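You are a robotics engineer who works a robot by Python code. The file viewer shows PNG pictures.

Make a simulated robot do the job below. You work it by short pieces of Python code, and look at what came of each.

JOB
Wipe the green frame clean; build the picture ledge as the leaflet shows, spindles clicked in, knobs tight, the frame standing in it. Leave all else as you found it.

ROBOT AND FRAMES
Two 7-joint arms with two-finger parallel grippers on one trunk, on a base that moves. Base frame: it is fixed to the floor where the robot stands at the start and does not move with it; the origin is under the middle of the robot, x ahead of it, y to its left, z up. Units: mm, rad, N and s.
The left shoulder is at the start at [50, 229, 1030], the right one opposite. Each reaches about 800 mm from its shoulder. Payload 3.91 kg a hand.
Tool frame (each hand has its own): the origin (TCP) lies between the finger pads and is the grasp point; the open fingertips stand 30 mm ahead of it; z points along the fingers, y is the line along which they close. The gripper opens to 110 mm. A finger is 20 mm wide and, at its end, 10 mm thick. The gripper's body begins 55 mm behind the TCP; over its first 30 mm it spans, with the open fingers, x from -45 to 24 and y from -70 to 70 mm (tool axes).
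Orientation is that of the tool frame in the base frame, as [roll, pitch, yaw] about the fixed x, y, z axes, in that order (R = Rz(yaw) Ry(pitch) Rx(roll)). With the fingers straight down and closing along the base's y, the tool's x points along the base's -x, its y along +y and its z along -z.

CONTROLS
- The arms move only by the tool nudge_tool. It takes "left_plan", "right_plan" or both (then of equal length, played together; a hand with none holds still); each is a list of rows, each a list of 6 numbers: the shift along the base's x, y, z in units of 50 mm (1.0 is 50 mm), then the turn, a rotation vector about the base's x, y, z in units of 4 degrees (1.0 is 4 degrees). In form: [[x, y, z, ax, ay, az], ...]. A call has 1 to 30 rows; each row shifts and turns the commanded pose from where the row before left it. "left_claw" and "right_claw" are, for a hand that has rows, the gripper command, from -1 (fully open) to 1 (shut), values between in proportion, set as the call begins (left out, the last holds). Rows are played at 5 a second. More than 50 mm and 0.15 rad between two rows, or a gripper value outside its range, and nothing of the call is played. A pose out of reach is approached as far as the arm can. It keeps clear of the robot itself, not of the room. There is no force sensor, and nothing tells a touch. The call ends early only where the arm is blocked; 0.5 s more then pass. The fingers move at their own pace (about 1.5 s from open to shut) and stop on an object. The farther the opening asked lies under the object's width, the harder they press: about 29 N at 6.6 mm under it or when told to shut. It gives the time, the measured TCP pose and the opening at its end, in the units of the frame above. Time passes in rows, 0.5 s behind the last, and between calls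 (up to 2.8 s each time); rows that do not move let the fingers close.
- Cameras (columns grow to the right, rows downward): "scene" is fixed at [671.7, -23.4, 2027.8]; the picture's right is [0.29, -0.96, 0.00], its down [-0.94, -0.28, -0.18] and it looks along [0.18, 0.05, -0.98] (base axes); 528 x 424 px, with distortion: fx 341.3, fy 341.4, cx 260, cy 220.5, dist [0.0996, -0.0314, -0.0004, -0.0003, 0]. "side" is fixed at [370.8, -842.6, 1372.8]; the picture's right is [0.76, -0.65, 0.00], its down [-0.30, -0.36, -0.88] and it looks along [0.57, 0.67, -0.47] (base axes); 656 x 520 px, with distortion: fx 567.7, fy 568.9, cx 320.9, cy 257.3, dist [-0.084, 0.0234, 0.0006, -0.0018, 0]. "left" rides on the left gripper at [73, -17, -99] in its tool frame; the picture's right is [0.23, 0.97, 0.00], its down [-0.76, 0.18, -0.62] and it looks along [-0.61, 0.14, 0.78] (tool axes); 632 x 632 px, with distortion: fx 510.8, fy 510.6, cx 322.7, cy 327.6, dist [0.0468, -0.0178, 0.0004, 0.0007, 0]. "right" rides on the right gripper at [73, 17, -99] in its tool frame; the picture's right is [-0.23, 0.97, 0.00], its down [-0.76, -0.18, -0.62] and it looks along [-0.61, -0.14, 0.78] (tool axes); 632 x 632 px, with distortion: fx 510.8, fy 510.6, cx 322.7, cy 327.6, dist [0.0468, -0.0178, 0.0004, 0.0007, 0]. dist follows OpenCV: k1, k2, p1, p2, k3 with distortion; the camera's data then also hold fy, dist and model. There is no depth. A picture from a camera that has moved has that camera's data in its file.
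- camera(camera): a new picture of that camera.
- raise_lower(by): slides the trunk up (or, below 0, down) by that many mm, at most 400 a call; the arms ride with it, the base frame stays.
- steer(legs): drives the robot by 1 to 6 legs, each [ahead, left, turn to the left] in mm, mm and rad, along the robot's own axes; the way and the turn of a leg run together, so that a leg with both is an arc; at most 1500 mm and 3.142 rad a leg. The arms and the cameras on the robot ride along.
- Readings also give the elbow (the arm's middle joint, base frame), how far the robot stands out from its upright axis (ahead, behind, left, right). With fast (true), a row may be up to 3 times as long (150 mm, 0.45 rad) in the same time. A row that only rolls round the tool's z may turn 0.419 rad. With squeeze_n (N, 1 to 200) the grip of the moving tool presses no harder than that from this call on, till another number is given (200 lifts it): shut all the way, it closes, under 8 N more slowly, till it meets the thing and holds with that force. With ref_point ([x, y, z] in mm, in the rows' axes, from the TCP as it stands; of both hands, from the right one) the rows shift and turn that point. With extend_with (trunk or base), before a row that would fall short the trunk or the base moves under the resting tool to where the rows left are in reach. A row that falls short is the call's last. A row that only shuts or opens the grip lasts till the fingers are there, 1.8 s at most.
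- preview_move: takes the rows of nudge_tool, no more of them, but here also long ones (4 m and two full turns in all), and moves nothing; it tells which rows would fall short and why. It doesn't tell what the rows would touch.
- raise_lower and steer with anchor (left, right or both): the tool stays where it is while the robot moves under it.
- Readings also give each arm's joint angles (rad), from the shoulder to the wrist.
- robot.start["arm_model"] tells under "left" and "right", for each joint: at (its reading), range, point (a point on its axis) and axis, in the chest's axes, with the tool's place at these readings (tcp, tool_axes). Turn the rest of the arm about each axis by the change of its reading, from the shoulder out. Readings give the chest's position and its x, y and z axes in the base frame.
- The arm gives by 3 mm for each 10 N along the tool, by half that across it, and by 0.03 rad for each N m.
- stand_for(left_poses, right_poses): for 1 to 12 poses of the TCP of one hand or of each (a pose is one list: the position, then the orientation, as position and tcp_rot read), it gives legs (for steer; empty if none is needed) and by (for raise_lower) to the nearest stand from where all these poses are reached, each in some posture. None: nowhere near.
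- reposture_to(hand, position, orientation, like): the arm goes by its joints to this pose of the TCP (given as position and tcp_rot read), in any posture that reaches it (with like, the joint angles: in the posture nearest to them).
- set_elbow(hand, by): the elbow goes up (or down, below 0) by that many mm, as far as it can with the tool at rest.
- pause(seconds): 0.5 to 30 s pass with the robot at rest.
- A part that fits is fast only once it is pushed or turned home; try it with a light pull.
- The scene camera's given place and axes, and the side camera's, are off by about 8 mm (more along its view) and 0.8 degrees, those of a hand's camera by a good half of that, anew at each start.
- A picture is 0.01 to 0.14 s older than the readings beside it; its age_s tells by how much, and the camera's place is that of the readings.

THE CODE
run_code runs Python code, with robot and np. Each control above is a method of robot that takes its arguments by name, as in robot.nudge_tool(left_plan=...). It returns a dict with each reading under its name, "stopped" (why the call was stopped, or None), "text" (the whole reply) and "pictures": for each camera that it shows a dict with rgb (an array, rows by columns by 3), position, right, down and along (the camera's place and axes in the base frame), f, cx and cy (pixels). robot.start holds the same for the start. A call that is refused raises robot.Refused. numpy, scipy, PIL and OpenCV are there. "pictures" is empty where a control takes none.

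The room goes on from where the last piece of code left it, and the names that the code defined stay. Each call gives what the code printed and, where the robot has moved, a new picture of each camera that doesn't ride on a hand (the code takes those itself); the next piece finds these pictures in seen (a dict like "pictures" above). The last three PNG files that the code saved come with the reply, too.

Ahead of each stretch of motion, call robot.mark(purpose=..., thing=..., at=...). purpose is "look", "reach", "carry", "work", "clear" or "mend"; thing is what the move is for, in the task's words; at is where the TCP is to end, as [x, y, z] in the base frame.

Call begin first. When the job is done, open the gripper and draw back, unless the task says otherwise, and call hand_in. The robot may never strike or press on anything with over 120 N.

Request:
begin()

```text
The code runs in /workdir/runs/start0.
time_s: 0.0
left_position: [443.2, 206.3, 993.4]
left_tcp_rot: [3.141, 0.0, -3.139]
left_width: 110.1
left_joint angles: [1.635, 0.754, -1.159, 1.745, 1.707, -2.011, 1.033]
left_elbow: [285.8, 425.2, 1052.5]
right_position: [376.4, -176.8, 997.0]
right_tcp_rot: [3.142, 0.001, 3.141]
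right_width: 110.1
right_joint angles: [1.707, 0.785, -1.196, 1.986, -1.276, 1.955, -1.864]
right_elbow: [277.9, -435.3, 1068.5]
trunk travel left (down, up): [-250.0, 253.0]
robot x, y, heading: [-0.3, -0.0, 0.004]
stands out: [490.0, 295.0, 499.0, 502.0]
chest position: [-0.7, -0.2, 1029.9]
chest axes: [[1.0, 0.0, 0.0], [0.0, 1.0, 0.0], [0.0, 0.0, 1.0]]
at 0 s; pictures: scene, side
```

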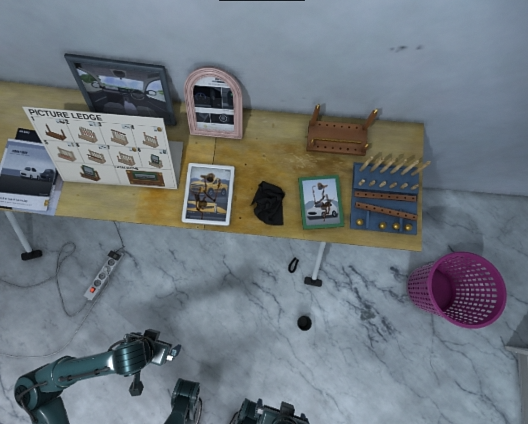

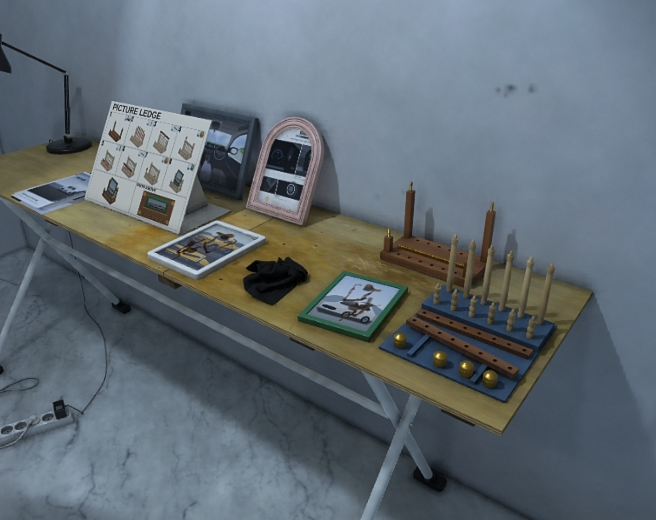

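```python
import numpy as np, cv2, json
from PIL import Image
print(robot.start.keys())
for k,v in robot.start.items():
    if k not in ('pictures','text'): print(k, v)
P=robot.start['pictures']
for k,v in P.items():
    print(k,{a:b for a,b in v.items() if a!='rgb'})
def up(img,box,s,name):
    x0,y0,x1,y1=box
    c=img[y0:y1,x0:x1]
    c=cv2.resize(c,None,fx=s,fy=s,interpolation=cv2.INTER_CUBIC)
    Image.fromarray(c).save(name)
up(P['side']['rgb'],(280,160,610,440),4,'a.png')
up(P['scene']['rgb'],(240,90,440,260),6,'b.png')
up(P['side']['rgb'],(70,85,240,245),7,'c.png')
```

```text
dict_keys(['stopped', 'text', 'time_s', 'left_position', 'left_tcp_rot', 'left_width', 'left_joint angles', 'left_elbow', 'right_position', 'right_tcp_rot', 'right_width', 'right_joint angles', 'right_elbow', 'trunk travel left (down, up)', 'robot x, y, heading', 'stands out', 'chest position', 'chest axes', 'pictures', 'arm_model'])
stopped None
time_s 0.0
left_position [443.2, 206.3, 993.4]
left_tcp_rot [3.141, 0.0, -3.139]
left_width 110.1
left_joint angles [1.635, 0.754, -1.159, 1.745, 1.707, -2.011, 1.033]
left_elbow [285.8, 425.2, 1052.5]
right_position [376.4, -176.8, 997.0]
right_tcp_rot [3.142, 0.001, 3.141]
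right_width 110.1
right_joint angles [1.707, 0.785, -1.196, 1.986, -1.276, 1.955, -1.864]
right_elbow [277.9, -435.3, 1068.5]
trunk travel left (down, up) [-250.0, 253.0]
robot x, y, heading [-0.3, -0.0, 0.004]
stands out [490.0, 295.0, 499.0, 502.0]
chest position [-0.7, -0.2, 1029.9]
chest axes [[1.0, 0.0, 0.0], [0.0, 1.0, 0.0], [0.0, 0.0, 1.0]]
arm_model {'left': {'at': [1.63537, 0.75416, -1.15838, 1.74585, 1.70746, -2.0101, 1.03323], 'range': [[-1.15192, 2.96706], [-0.40143, 2.56563], [-2.56563, 2.56563], [0.03491, 2.51327], [-2.86234, 2.86234], [-2.00713, 2.00713], [-3.00197, 3.00197]], 'point': [[50.0, 164.6, 0.0], [50.0, 229.0, 0.0], [117.6, 292.7, 4.4], [287.5, 427.9, 23.4], [348.5, 364.5, 66.7], [443.2, 206.0, 153.5], [443.2, 206.0, 98.5]], 'axis': [[0.0, -1.0, 0.0], [-0.0645, 0.0, 0.9979], [-0.7273, -0.6847, -0.047], [0.3329, -0.2921, -0.8966], [-0.4644, 0.7768, -0.4255], [-0.8584, -0.513, 0.0004], [0.0002, 0.0004, 1.0]], 'slides': [False, False, False, False, False, False, False], 'tcp': [443.2, 206.0, -36.5], 'tool_axes': [[-1.0, -0.0011, 0.0002], [-0.0011, 1.0, -0.0004], [-0.0002, -0.0004, -1.0]]}, 'right': {'at': [1.70693, 0.7854, -1.19625, 1.98653, -1.27496, 1.95459, -1.86419], 'range': [[-1.15192, 2.96706], [-0.40143, 2.56563], [-2.56563, 2.56563], [0.03491, 2.51327], [-2.86234, 2.86234], [-2.00713, 2.00713], [-3.00197, 3.00197]], 'point': [[50.0, -164.6, 0.0], [50.0, -229.0, 0.0], [115.2, -294.8, 8.9], [279.2, -435.0, 38.8], [322.7, -357.4, 80.2], [377.3, -176.4, 156.6], [377.3, -176.4, 101.6]], 'axis': [[0.0, -1.0, 0.0], [0.1358, 0.0, -0.9907], [0.7006, -0.7071, 0.096], [-0.3826, -0.2587, 0.887], [0.2681, 0.8876, 0.3745], [-0.9573, 0.2892, 0.0], [0.0, 0.0, -1.0]], 'slides': [False, False, False, False, False, False, False], 'tcp': [377.3, -176.4, -33.4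], 'tool_axes': [[-1.0, 0.0, 0.0], [0.0, 1.0, 0.0], [0.0, 0.0, -1.0]]}}
scene {'position': array([ 671.7,  -23.4, 2027.8]), 'right': array([ 0.2898, -0.9571,  0.    ]), 'down': array([-0.9407, -0.2848, -0.184 ]), 'along': array([ 0.1762,  0.0533, -0.9829]), 'f': 341.3, 'cx': 260.0, 'cy': 220.5, 'fy': 341.4, 'dist': array([ 0.0996, -0.0314, -0.0004, -0.0003,  0.    ]), 'model': 'radial', 'age_s': 0.095}
right {'position': array([ 304.4, -159.7, 1095.3]), 'right': array([2.266e-01, 9.739e-01, 2.000e-04]), 'down': array([ 0.7623, -0.1775,  0.6224]), 'along': array([ 0.6062, -0.1409, -0.7827]), 'f': 510.8, 'cx': 322.7, 'cy': 327.6, 'fy': 510.6, 'dist': array([ 0.0468, -0.0178,  0.0004,  0.0007,  0.    ]), 'model': 'radial', 'age_s': 0.047}
left {'position': array([ 368.1,  187. , 1091.6]), 'right': array([-2.276e-01,  9.738e-01, -5.000e-04]), 'down': array([0.7612, 0.1782, 0.6237]), 'along': array([ 0.6074,  0.1415, -0.7817]), 'f': 510.8, 'cx': 322.7, 'cy': 327.6, 'fy': 510.6, 'dist': array([ 0.0468, -0.0178,  0.0004,  0.0007,  0.    ]), 'model': 'radial', 'age_s': 0.031}
side {'position': array([ 370.8, -842.6, 1372.8]), 'right': array([ 0.7615, -0.6482,  0.    ]), 'down': array([-0.3042, -0.3574, -0.883 ]), 'along': array([ 0.5723,  0.6724, -0.4694]), 'f': 567.7, 'cx': 320.9, 'cy': 257.3, 'fy': 568.9, 'dist': array([-0.084 ,  0.0234,  0.0006, -0.0018,  0.    ]), 'model': 'radial', 'age_s': 0.036}
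at 0 s; pictures: a.png, b.png, c.png
```

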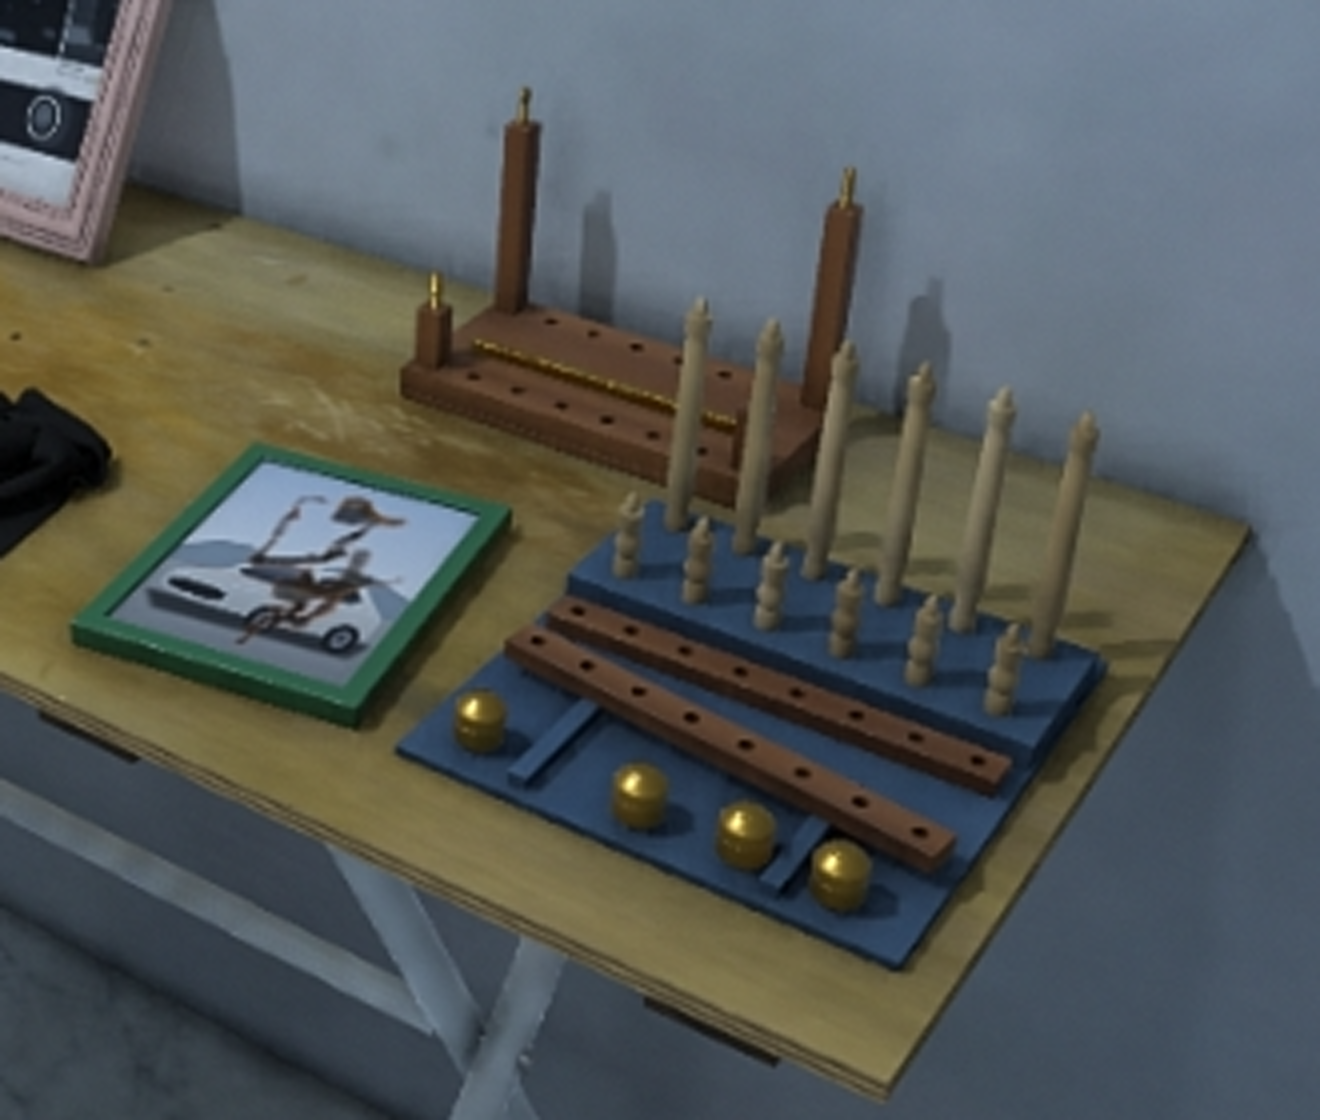

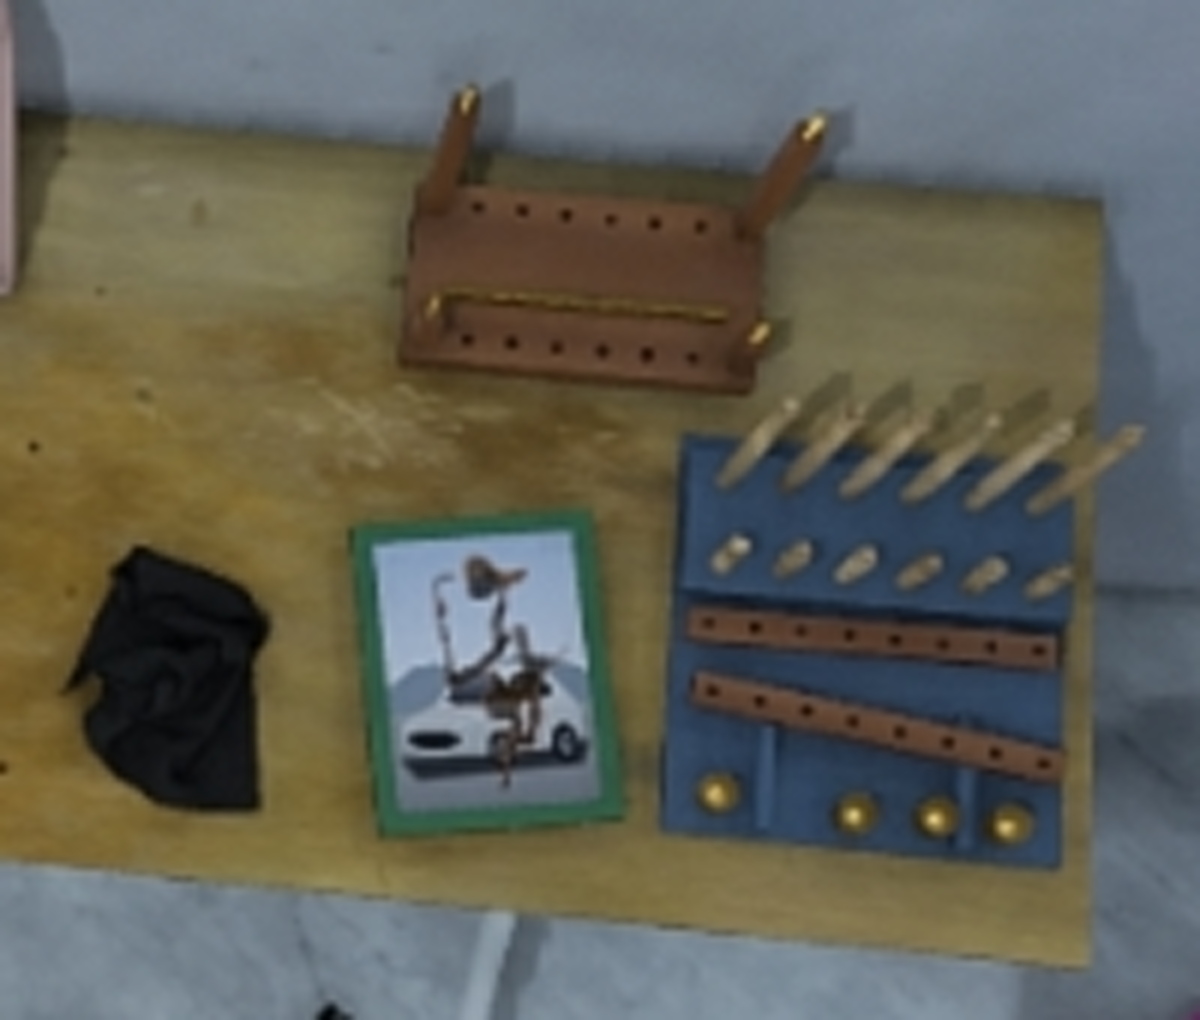

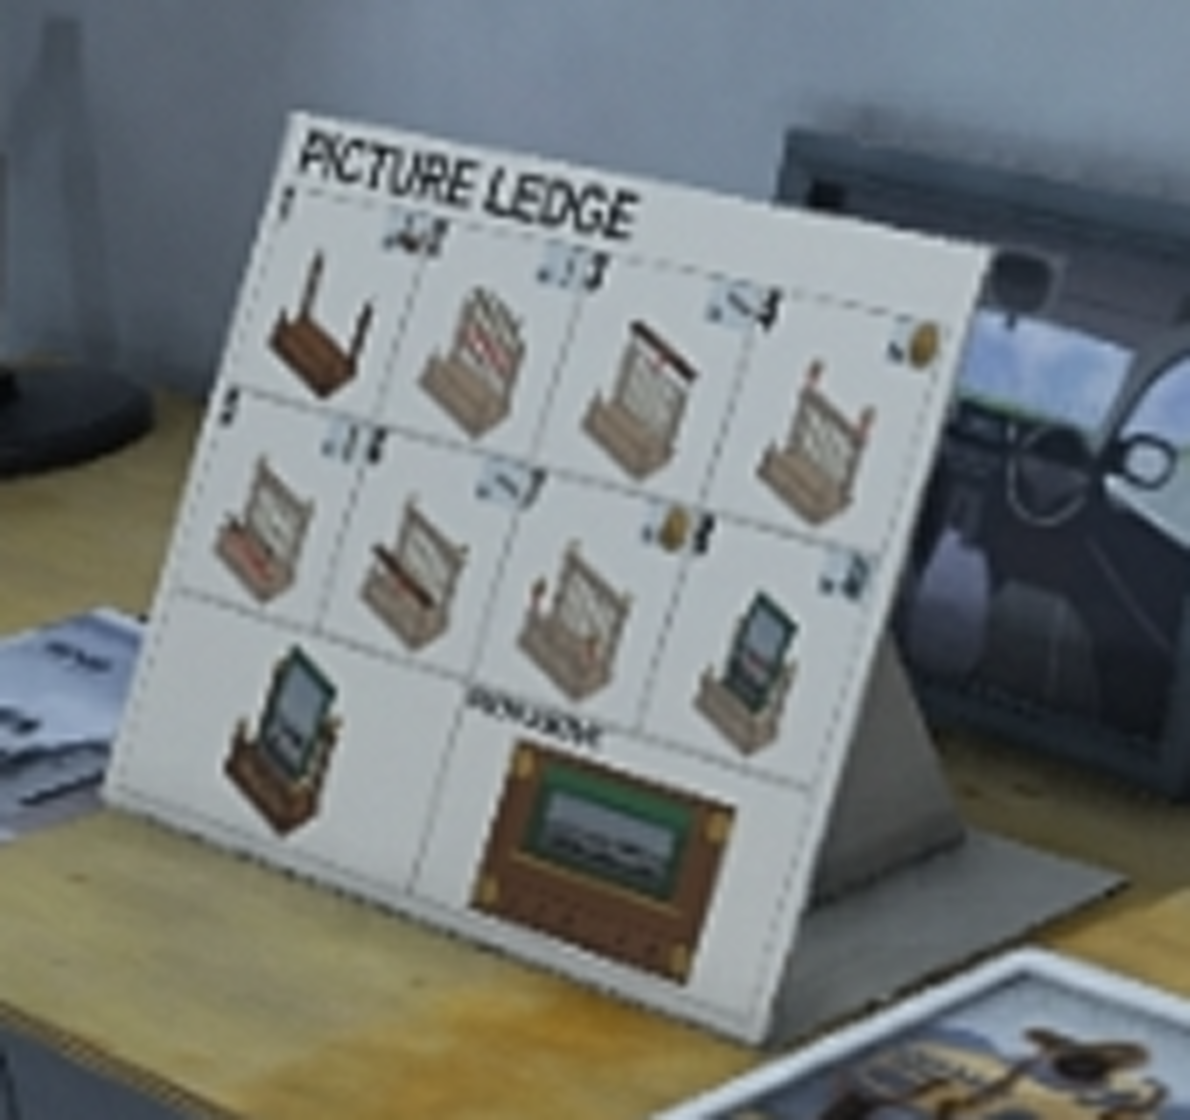

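```python
Image.fromarray(P['left']['rgb']).save('a.png')
Image.fromarray(P['right']['rgb']).save('b.png')
up(P['scene']['rgb'],(10,95,200,200),7,'c.png')
def K(c): return np.array([[c['f'],0,c['cx']],[0,c['fy'],c['cy']],[0,0,1.]])
def Rc(c):
    R=np.array([c['right'],c['down'],c['along']],float)
    u,s,vt=np.linalg.svd(R); return u@vt
def ray(c,uv):
    p=cv2.undistortPoints(np.array([[uv]],float),K(c),np.array(c['dist'],float))[0,0]
    d=Rc(c).T@np.array([p[0],p[1],1.]); return np.array(c['position'],float),d/np.linalg.norm(d)
def proj(c,X):
    X=np.atleast_2d(np.array(X,float))
    Y=(X-c['position'])@Rc(c).T
    uv,_=cv2.projectPoints(Y,np.zeros(3),np.zeros(3),K(c),np.array(c['dist'],float))
    return uv[:,0]
def onz(c,uv,z):
    o,d=ray(c,uv); return o+d*(z-o[2])/d[2]
def tri(obs):
    A=np.zeros((3,3));b=np.zeros(3);rs=[]
    for c,uv in obs:
        o,d=ray(c,uv);M=np.eye(3)-np.outer(d,d);A+=M;b+=M@o;rs.append((o,M))
    X=np.linalg.solve(A,b)
    return X,[float(np.linalg.norm(M@(X-o))) for o,M in rs]
def sc(u,v): return ((u+.5)/6-.5+240,(v+.5)/6-.5+90)
def sd(u,v): return ((u+.5)/4-.5+280,(v+.5)/4-.5+160)
np.set_printoptions(precision=1,suppress=True,linewidth=160)
pairs={'table FR':((1090,965),(888,1085)),'table BR':((1102,200),(1252,522)),
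'frame FL':((380,836),(74,627)),'frame FR':((625,818),(358,708)),'frame BR':((592,511),(512,506)),'frame BL':((351,527),(254,443)),
'tray FL':((661,830),(398,748)),'tray FR':((1060,868),(898,965)),
'stud BL':((470,90),(526,90)),'stud BR':((820,118),(850,170)),'stud FL':((436,297),(436,275)),
'knob1':((718,792),(481,715)),'knob4':((1011,824),(841,870)),
'long1':((795,402),(702,300)),'long6':((1138,430),(1088,413)),
'bhole1':((478,207),(550,321)),'fhole1':((467,340),(473,376)),'fhole6':((693,358),(702,451)),
'r1h1':((709,623),(577,611)),'r1h8':((1039,650),(978,761)),'r2h1':((712,691),(537,640)),'r2h8':((1044,764),(920,832))}
for k,(a,b) in pairs.items():
    print(k,*tri([(P['scene'],sc(*a)),(P['side'],sd(*b))]))
```

```text
table FR [ 965.3 -551.7  760. ] [2.851673041816709, 2.8516730418166176]
table BR [1451.7 -450.8  763. ] [2.3422411370394816, 2.342241137039331]
frame FL [ 919.9 -121.2  761.9] [6.100803568315411, 6.100803568315318]
frame FR [ 972.5 -262.4  767.8] [4.899007984210189, 4.899007984210246]
frame BR [1156.5 -191.6  770.1] [3.0948066970073604, 3.0948066970072468]
frame BL [1105.5  -48.4  764.5] [4.0696529833235955, 4.069652983323472]
tray FL [ 973.5 -287.2  759.1] [4.869150640376244, 4.869150640376372]
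tray FR [1016.9 -520.2  766. ] [2.7943054990664526, 2.7943054990660277]
stud BL [1326.4  -38.4  913.2] [1.765336420462181, 1.765336420462456]
stud BR [1362.3 -235.2  916.7] [1.2916797287191228, 1.2916797287191997]
stud FL [1238.8  -56.1  828.5] [2.0306034355632763, 2.030603435563388]
knob1 [1001.8 -310.5  776.9] [4.063631110921156, 4.063631110921609]
knob4 [1030.8 -481.   781.2] [2.766179781223063, 2.7661797812234696]
long1 [1198.5 -266.1  903.1] [0.7775888767569205, 0.7775888767567555]
long6 [1233.1 -450.7  905.9] [0.5506017156382419, 0.5506017156384568]
bhole1 [1331.   -66.8  774.3] [1.6599925271759024, 1.6599925271758904]
fhole1 [1242.5  -84.9  774.2] [2.685231697145815, 2.68523169714538]
fhole6 [1270.3 -226.   775.8] [2.558054640403754, 2.5580546404036837]
r1h1 [1105.2 -279.6  771.9] [2.7543786316084353, 2.7543786316083554]
r1h8 [1143.6 -475.   775.8] [2.144130742518299, 2.144130742518221]
r2h1 [1061.4 -290.8  780.1] [3.671326242795976, 3.671326242796153]
r2h8 [1071.7 -490.5  784.4] [2.724616272840227, 2.7246162728397505]
at 0 s; pictures: a.png, b.png, c.png
```

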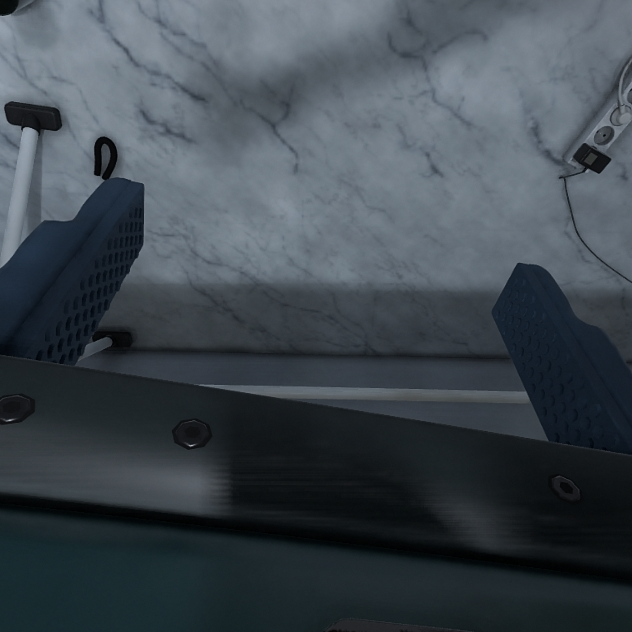

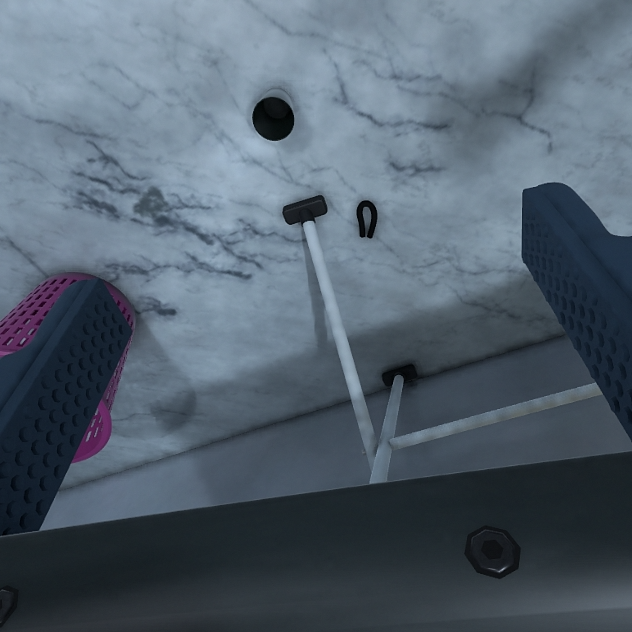

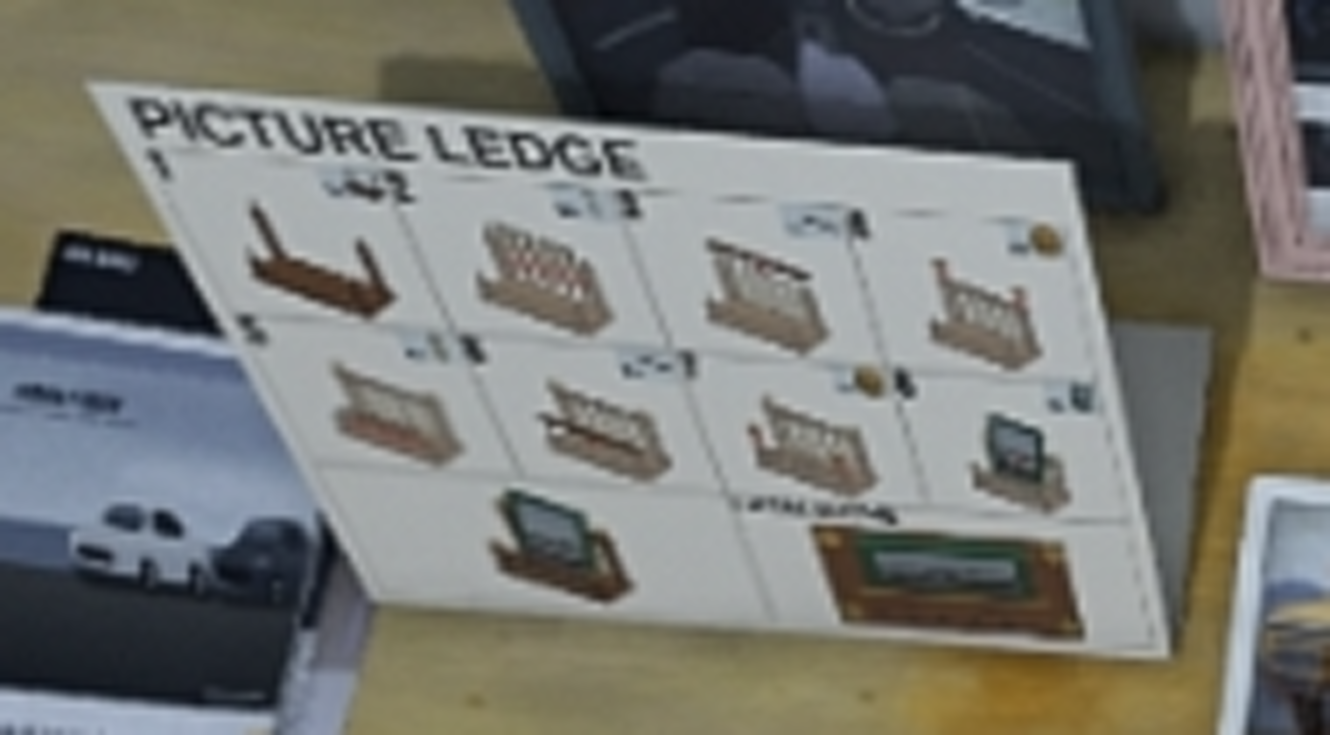

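```python
S=P['scene'];D=P['side']
for k,uv in {'cup':(304,323),'loop':(293,265),'foot':(313,282),'basket':(440,295),'strip':(102,276),'footL':(31,255)}.items():
    print(k,onz(S,uv,0),onz(S,uv,50))
print('cup',*tri([(S,(304,323.5)),(P['right'],(273,118))]))
print('foot',*tri([(S,(313,282)),(P['right'],(305,209)),(P['left'],(33,115))]))
print('loop',*tri([(S,(293,265)),(P['right'],(367,218)),(P['left'],(105,157))]))
def s7(u,v): return ((u+.5)/7-.5+10,(v+.5)/7-.5+95)
def d7(u,v): return ((u+.5)/7-.5+70,(v+.5)/7-.5+85)
for k,(a,b) in {'TL':((88,83),(292,113)),'TR':((1072,160),(995,250)),'BR':((1170,657),(765,1043)),'BL':((372,600),(104,797))}.items():
    print(k,*tri([(S,s7(*a)),(D,d7(*b))]))
for k,uv in {'cloth c':sc(180,680),'cloth tl':sc(135,550),'cloth br':sc(258,808),'cloth l':sc(65,690),'cloth r':sc(270,625),'white BR':(235,167),'white FR':(229,226),'tableF':(100,219),'pinkR':(242,139)}.items():
    print(k,onz(S,uv,765))
up(D['rgb'],(220,230,420,360),6,'a.png')
up(S['rgb'],(240,165,350,240),11,'b.png')
up(S['rgb'],(0,300,330,424),4,'c.png')
```

```text
cup [ 541.6 -323.6    0. ] [ 544.8 -316.2   50. ]
loop [ 836.4 -176.6    0. ] [ 832.3 -172.8   50. ]
foot [ 776.1 -314.     0. ] [ 773.6 -306.9   50. ]
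basket [  919.7 -1012.8     0. ] [ 913.6 -988.4   50. ]
strip [461.4 861.4   0. ] [466.6 839.6  50. ]
footL [ 462.9 1282.5    0. ] [ 468.  1250.3   50. ]
cup [ 549.7 -302.7  165.7] [2.9534222044473335, 2.9534222044473144]
foot [ 783.8 -303.8   44.2] [10.694340558025228, 7.341853200689682, 15.900779910084067]
loop [ 841.4 -172.9   35.3] [7.947019292670601, 8.544145154250568, 13.308311577653816]
TL [ 986.8  842.3 1004.2] [1.164857964206192, 1.1648579642060755]
TR [1083.5  422.8 1007.9] [0.6031202196792199, 0.6031202196791499]
BR [933.9 387.5 748.2] [6.019276907872183, 6.019276907872153]
BL [839.2 807.2 742.2] [6.089597217785957, 6.089597217786058]
cloth c [973.6  29.9 765. ]
cloth tl [1047.1   81.9  765. ]
cloth br [908.9 -40.2 765. ]
cloth l [946.3  97.7 765. ]
cloth r [1024.6  -14.6  765. ]
white BR [1071.3  198.5  765. ]
white FR [844.3 150.3 765. ]
tableF [732.1 612.2 765. ]
pinkR [1188.2  206.6  765. ]
at 0 s; pictures: a.png, b.png, c.png
```

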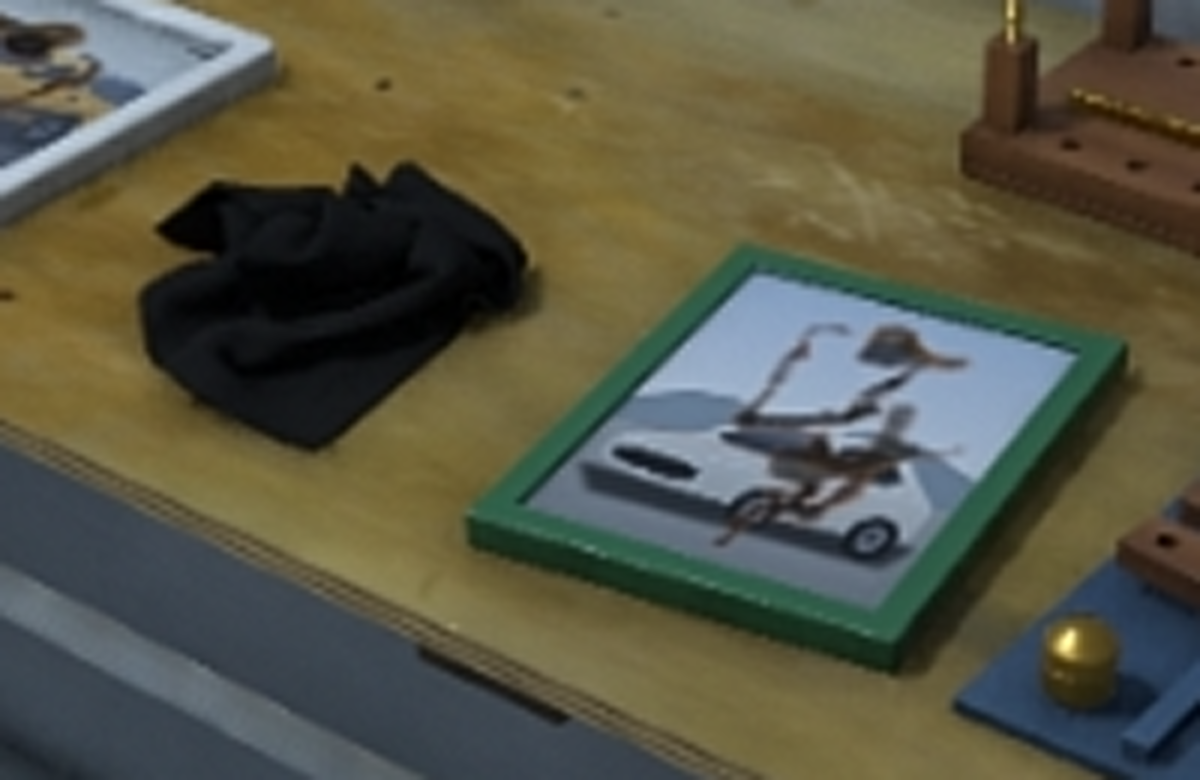

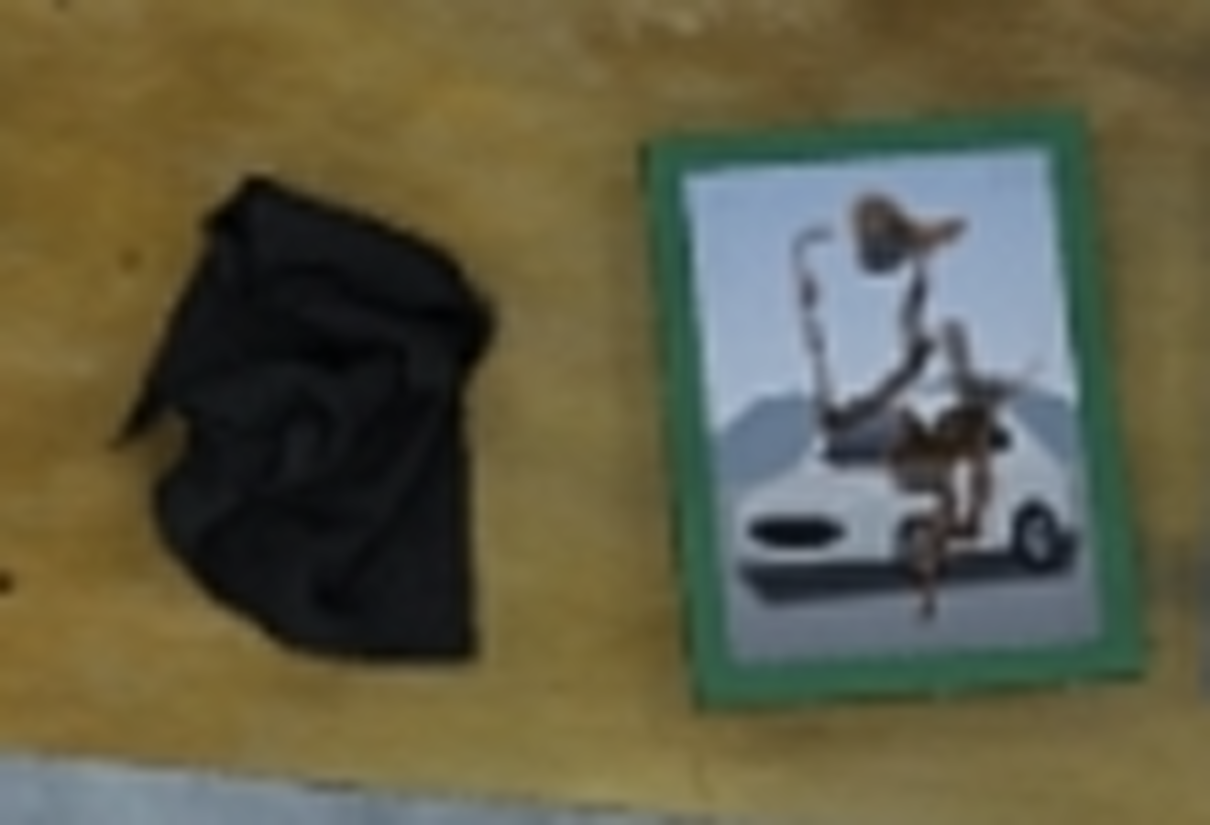

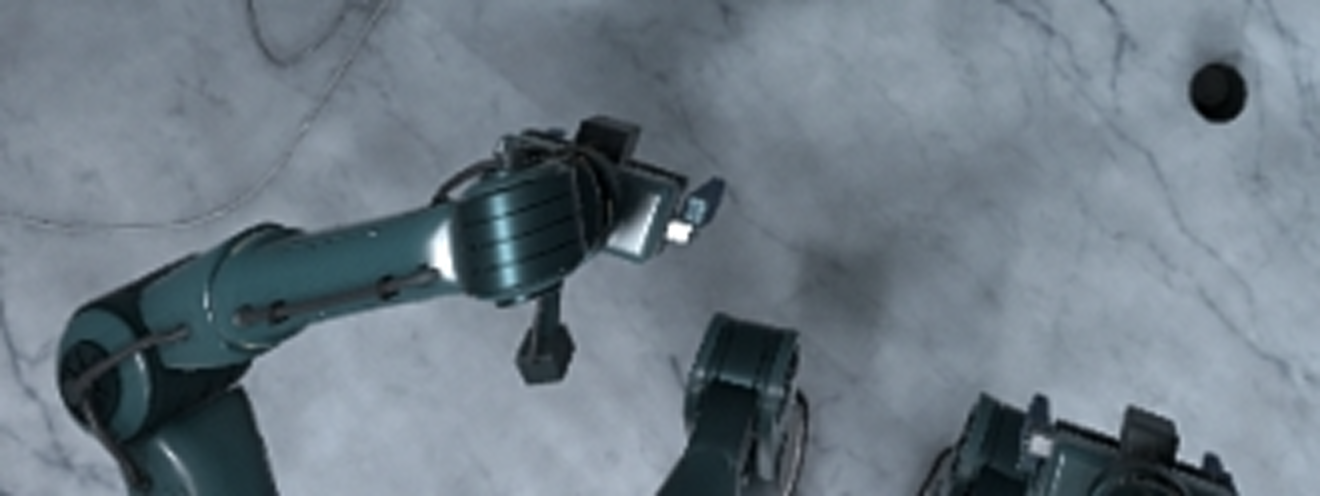

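```python
up(D['rgb'],(480,65,560,115),12,'a.png')
up(S['rgb'],(375,30,440,65),15,'b.png')
g=(255*(S['rgb']/255.)**0.6).astype(np.uint8)
up(g,(120,340,330,424),6,'c.png')
print(robot.start['text'])
```

```text
time_s: 0.0
left_position: [443.2, 206.3, 993.4]
left_tcp_rot: [3.141, 0.0, -3.139]
left_width: 110.1
left_joint angles: [1.635, 0.754, -1.159, 1.745, 1.707, -2.011, 1.033]
left_elbow: [285.8, 425.2, 1052.5]
right_position: [376.4, -176.8, 997.0]
right_tcp_rot: [3.142, 0.001, 3.141]
right_width: 110.1
right_joint angles: [1.707, 0.785, -1.196, 1.986, -1.276, 1.955, -1.864]
right_elbow: [277.9, -435.3, 1068.5]
trunk travel left (down, up): [-250.0, 253.0]
robot x, y, heading: [-0.3, -0.0, 0.004]
stands out: [490.0, 295.0, 499.0, 502.0]
chest position: [-0.7, -0.2, 1029.9]
chest axes: [[1.0, 0.0, 0.0], [0.0, 1.0, 0.0], [0.0, 0.0, 1.0]]
at 0 s; pictures: a.png, b.png, c.png
```

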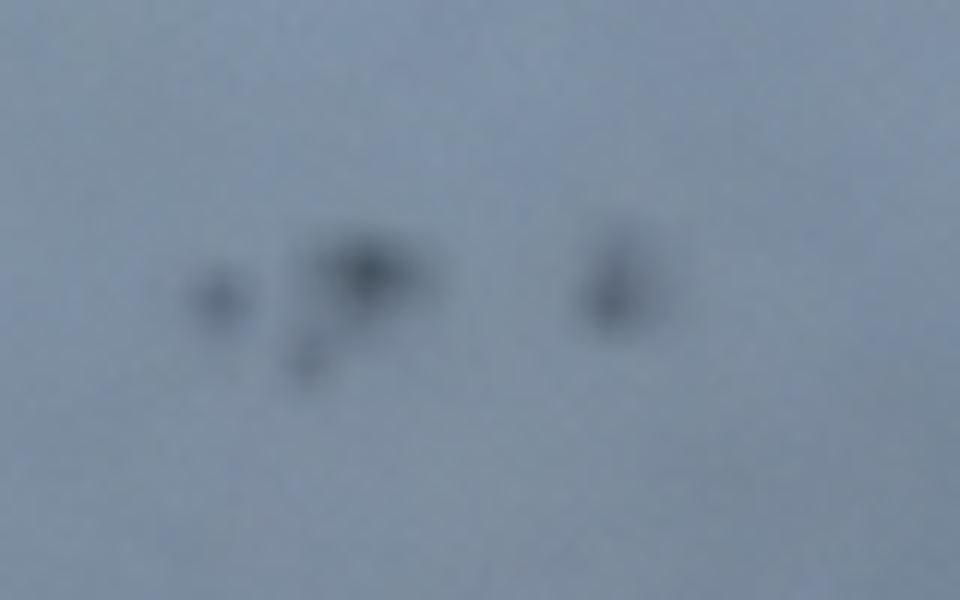

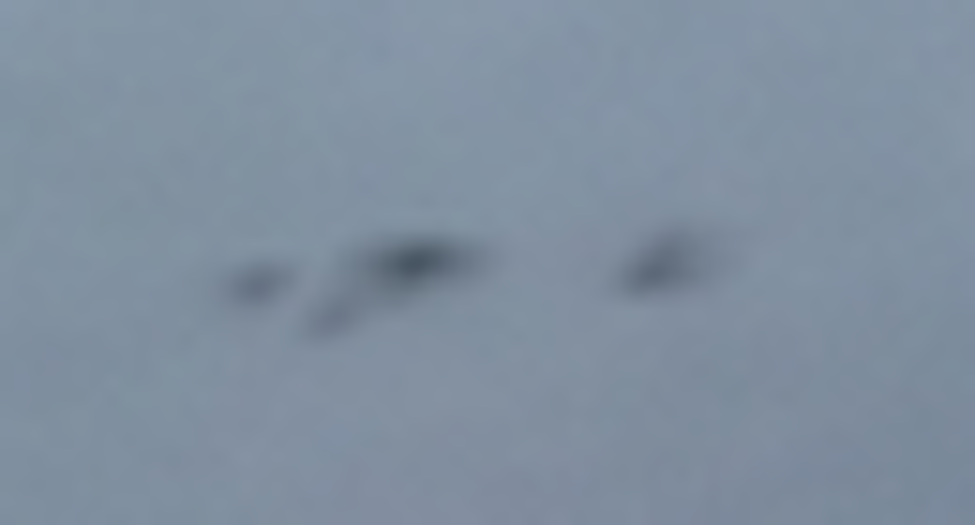

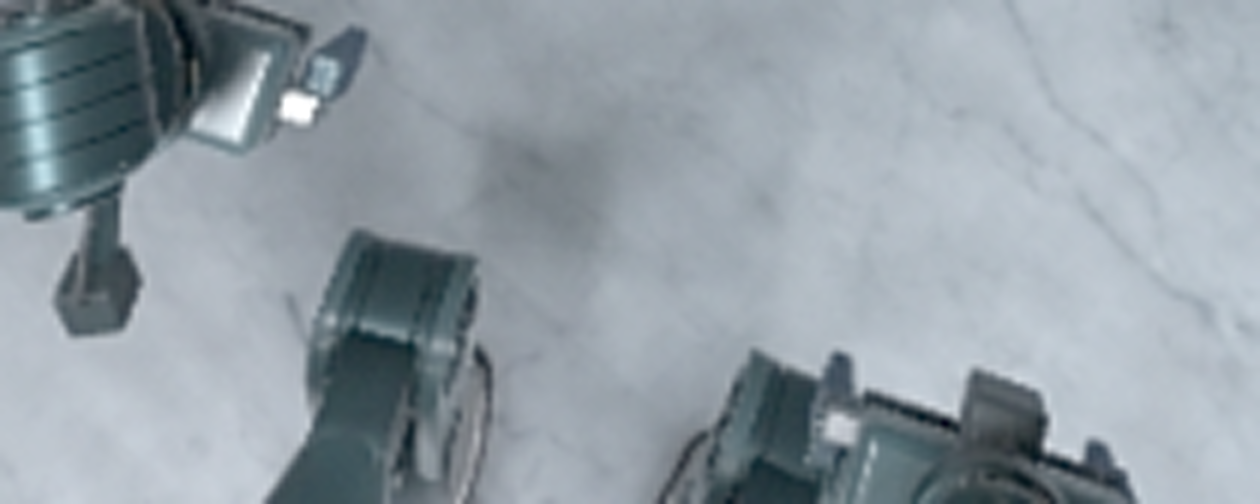

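```python
TH=0.2046
def Rz(a): return np.array([[np.cos(a),-np.sin(a),0],[np.sin(a),np.cos(a),0],[0,0,1.]])
T=Rz(TH)
def tb(X): return np.array(X,float)@T   # base->table
def bt(U): return np.array(U,float)@T.T
def cv_(u,v,x0,y0,s): return ((u+.5)/s-.5+x0,(v+.5)/s-.5+y0)
for a,b in [((368,270),(418,261)),((220,298),(255,284)),((612,296),(652,270))]:
    X,r=tri([(D,cv_(*a,480,65,12)),(S,cv_(*b,375,30,15))]);print(X,tb(X),r)
for z in (100,200,300,400,500,600,700):
    print(z,onz(S,cv_(415,245,120,340,6),z),onz(S,cv_(808,365,120,340,6),z),onz(S,cv_(312,340,120,340,6),z))
for k,(a,b) in pairs.items():
    print(k,tb(tri([(P['scene'],sc(*a)),(P['side'],sd(*b))])[0]))
print('cup',tb([547,-305,0]),'foot',tb([780,-308,0]))
# wall foot line
for uv in [(440,189),(480,192),(520,196)]: print(tb(onz(S,uv,0)))
for uv in [(100,477),(300,415),(500,353)]: print(tb(onz(P['right'],uv,0)))
```

```text
[1413.3 -211.6 1148.4] [1340.8 -494.4 1148.4] [2.100451344216658, 2.100451344216317]
[1408.7 -186.1 1139.8] [1341.5 -468.5 1139.8] [1.6292352229848168, 1.6292352229849294]
[1421.5 -252.7 1149.9] [1340.5 -536.2 1149.9] [1.8595707433596278, 1.859570743359649]
100 [104.7 190.  100. ] [ 111.9 -162.3  100. ] [ 11.7 248.7 100. ]
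200 [134.1 178.9 200. ] [ 141.  -155.1  200. ] [ 45.9 234.6 200. ]
300 [163.5 167.8 300. ] [ 170.  -147.9  300. ] [ 80.2 220.5 300. ]
400 [192.9 156.8 400. ] [ 199.  -140.7  400. ] [114.4 206.4 400. ]
500 [222.4 145.7 500. ] [ 228.1 -133.5  500. ] [148.6 192.2 500. ]
600 [251.8 134.6 600. ] [ 257.1 -126.3  600. ] [182.9 178.1 600. ]
700 [281.2 123.6 700. ] [ 286.1 -119.1  700. ] [217.1 164.  700. ]
table FR [ 833.1 -736.3  760. ]
table BR [1329.8 -736.4  763. ]
frame FL [ 876.1 -305.5  761.9]
frame FR [ 898.9 -454.5  767.8]
frame BR [1093.4 -422.6  770.1]
frame BL [1072.6 -272.   764.5]
tray FL [ 894.9 -479.   759.1]
tray FR [ 890.  -715.9  766. ]
stud BL [1290.9 -307.1  913.2]
stud BR [1286.1 -507.1  916.7]
stud FL [1201.6 -306.7  828.5]
knob1 [ 917.8 -507.6  776.9]
knob4 [ 911.6 -680.4  781.2]
long1 [1119.4 -504.1  903.1]
long6 [1115.9 -691.8  905.9]
bhole1 [1289.7 -335.9  774.3]
fhole1 [1199.4 -335.5  774.2]
fhole6 [1197.9 -479.3  775.8]
r1h1 [1025.4 -498.3  771.9]
r1h8 [1023.2 -697.4  775.8]
r2h1 [ 980.2 -500.4  780.1]
r2h8 [ 949.7 -698.   784.4]
cup [ 473.6 -409.8    0. ] foot [ 701.2 -460.1    0. ]
[ 1318.8 -1184.3     0. ]
[ 1318.7 -1410.9     0. ]
[ 1312.4 -1631.6     0. ]
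[ 1336.6 -1577.2     0. ]
[1346.9 -797.3    0. ]
[1350.7 -166.2    0. ]
at 0 s; pictures: none, as the robot has not moved
```

```python
from scipy.spatial.transform import Rotation as Rot, Slerp
ST=dict(robot.start)
LOG=[]
def upd(r):
    global ST
    for k,v in r.items():
        if k not in('pictures',): ST[k]=v
    return r
def pose(h):
    return np.array(ST[h+'_position'],float),Rot.from_euler('xyz',ST[h+'_tcp_rot']).as_matrix()
def show(r=None):
    r=r or ST
    print('t',r.get('time_s'),'stopped',r.get('stopped'),'base',r.get('robot x, y, heading'),'chest',r.get('chest position'),'out',r.get('stands out'))
    for h in('left','right'):
        p,R=pose(h); print(' ',h,'uvz',tb(p),'rpy_t',np.round(Rot.from_matrix(T.T@R).as_euler('xyz',degrees=True),1),'w',ST[h+'_width'],'q',ST[h+'_joint angles'],'elb',tb(ST[h+'_elbow']))
robot.mark(purpose='reach',thing='cloth',at=[850,340,1083])
r=upd(robot.raise_lower(by=90)); show()
r=upd(robot.steer(legs=[[452,5,0.2006]])); show(); print(r['text'])
```

```text
t 1.7 stopped None base [-0.3, -0.0, 0.004] chest [0.4, -0.5, 1117.9] out [490.0, 295.0, 499.0, 502.0]
  left uvz [ 475.6  111.2 1082.8] rpy_t [180.    0.  168.4] w 110.1 q [1.637, 0.754, -1.157, 1.745, 1.709, -2.012, 1.033] elb [ 366.3  360.4 1142.3]
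  right uvz [ 334.3 -249.6 1086.1] rpy_t [-180.    -0.1  168.2] w 110.1 q [1.709, 0.785, -1.196, 1.984, -1.274, 1.957, -1.864] elb [ 181.9 -481.3 1155.3]
t 4.3 stopped None base [442.6, 47.8, 0.204] chest [444.8, 49.5, 1119.1] out [491.0, 295.0, 499.0, 502.0]
  left uvz [ 889.8  162.8 1082.9] rpy_t [180.   -0.1 179.9] w 110.1 q [1.637, 0.754, -1.157, 1.744, 1.709, -2.012, 1.033] elb [ 735.6  385.8 1142.7]
  right uvz [ 823.2 -219.9 1086.7] rpy_t [179.9  -0.1 179.8] w 110.1 q [1.709, 0.784, -1.194, 1.983, -1.272, 1.958, -1.864] elb [ 722.2 -478.3 1160.2]
time_s: 4.3
left_position: [838.2, 340.2, 1082.9]
left_tcp_rot: [3.141, -0.002, -2.939]
left_width: 110.1
left_joint angles: [1.637, 0.754, -1.157, 1.744, 1.709, -2.012, 1.033]
left_elbow: [641.9, 527.2, 1142.7]
right_position: [850.7, -48.1, 1086.7]
right_tcp_rot: [3.14, -0.001, -2.941]
right_width: 110.1
right_joint angles: [1.709, 0.784, -1.194, 1.983, -1.272, 1.958, -1.864]
right_elbow: [804.3, -321.6, 1160.2]
trunk travel left (down, up): [-338.0, 165.0]
robot x, y, heading: [442.6, 47.8, 0.204]
stands out: [491.0, 295.0, 499.0, 502.0]
chest position: [444.8, 49.5, 1119.1]
chest axes: [[0.9799, 0.1997, -0.0013], [-0.1997, 0.9799, 0.0003], [0.0013, 0.0, 1.0]]
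at 4 s; pictures: scene, side
```

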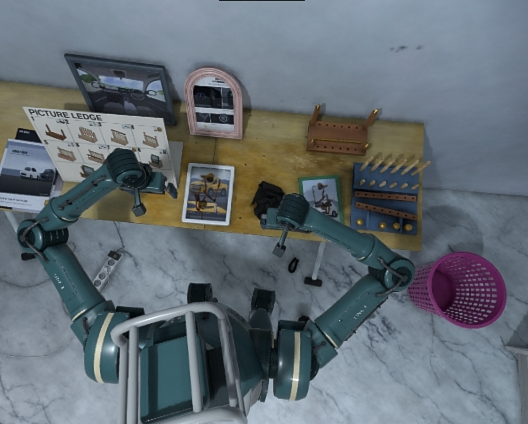

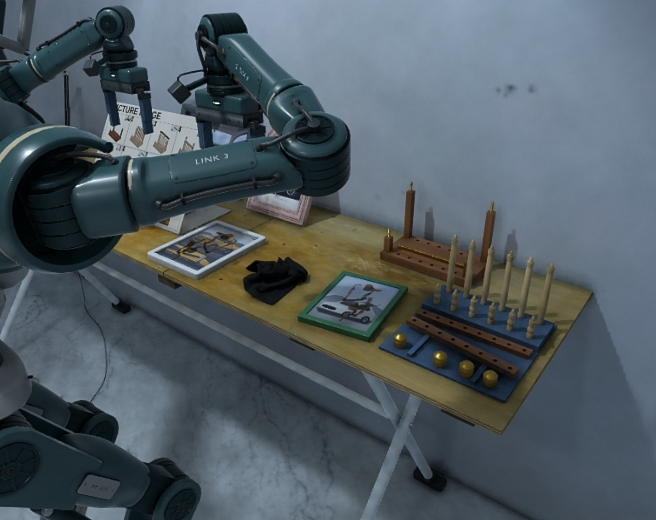

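```python
IM=[]
def snap(h,save=None):
    r=robot.camera(camera=h)
    c=dict(r['pictures'][h])
    for k,v in r.items():
        if k!='pictures' and k!='text': ST[k]=v
    if h in('left','right'):
        c['tcp'],c['R']=pose(h); c['w']=ST[h+'_width']; c['q']=list(ST[h+'_joint angles'])
    c['cam']=h; c['id']=len(IM); IM.append(c)
    if save: Image.fromarray(c['rgb']).save(save)
    return c
r=robot.camera(camera='left'); print(r.keys())
cl=snap('left','a.png'); cr=snap('right','b.png')
for c in (cl,cr): print(c['R'].T@(c['position']-c['tcp']), np.round(Rc(c)@c['R'],4).tolist())
S1=seen['scene'];D1=seen['side']
g=(255*(D1['rgb']/255.)**0.6).astype(np.uint8)
up(g,(0,280,260,520),4,'c.png')
print('knee R',tb(tri([(S1,(263,297)),(D1,(178,485))])[0]),'knee L',tb(tri([(S1,(200,291)),(D1,(100,425))])[0]))
```

```text
dict_keys(['stopped', 'text', 'taken', 'pictures'])
[ 74.1 -16.9 -97.2] [[0.2266, 0.974, 0.0016], [-0.7612, 0.1782, -0.6235], [-0.6076, 0.1401, 0.7818]]
[ 73.6  18.2 -96.7] [[-0.2263, 0.9741, 0.0007], [-0.7628, -0.1768, -0.6221], [-0.6058, -0.1413, 0.783]]
knee R [ 614.5 -187.3  442.8] knee L [618.  100.9 427. ]
at 4 s; pictures: a.png, b.png, c.png
```

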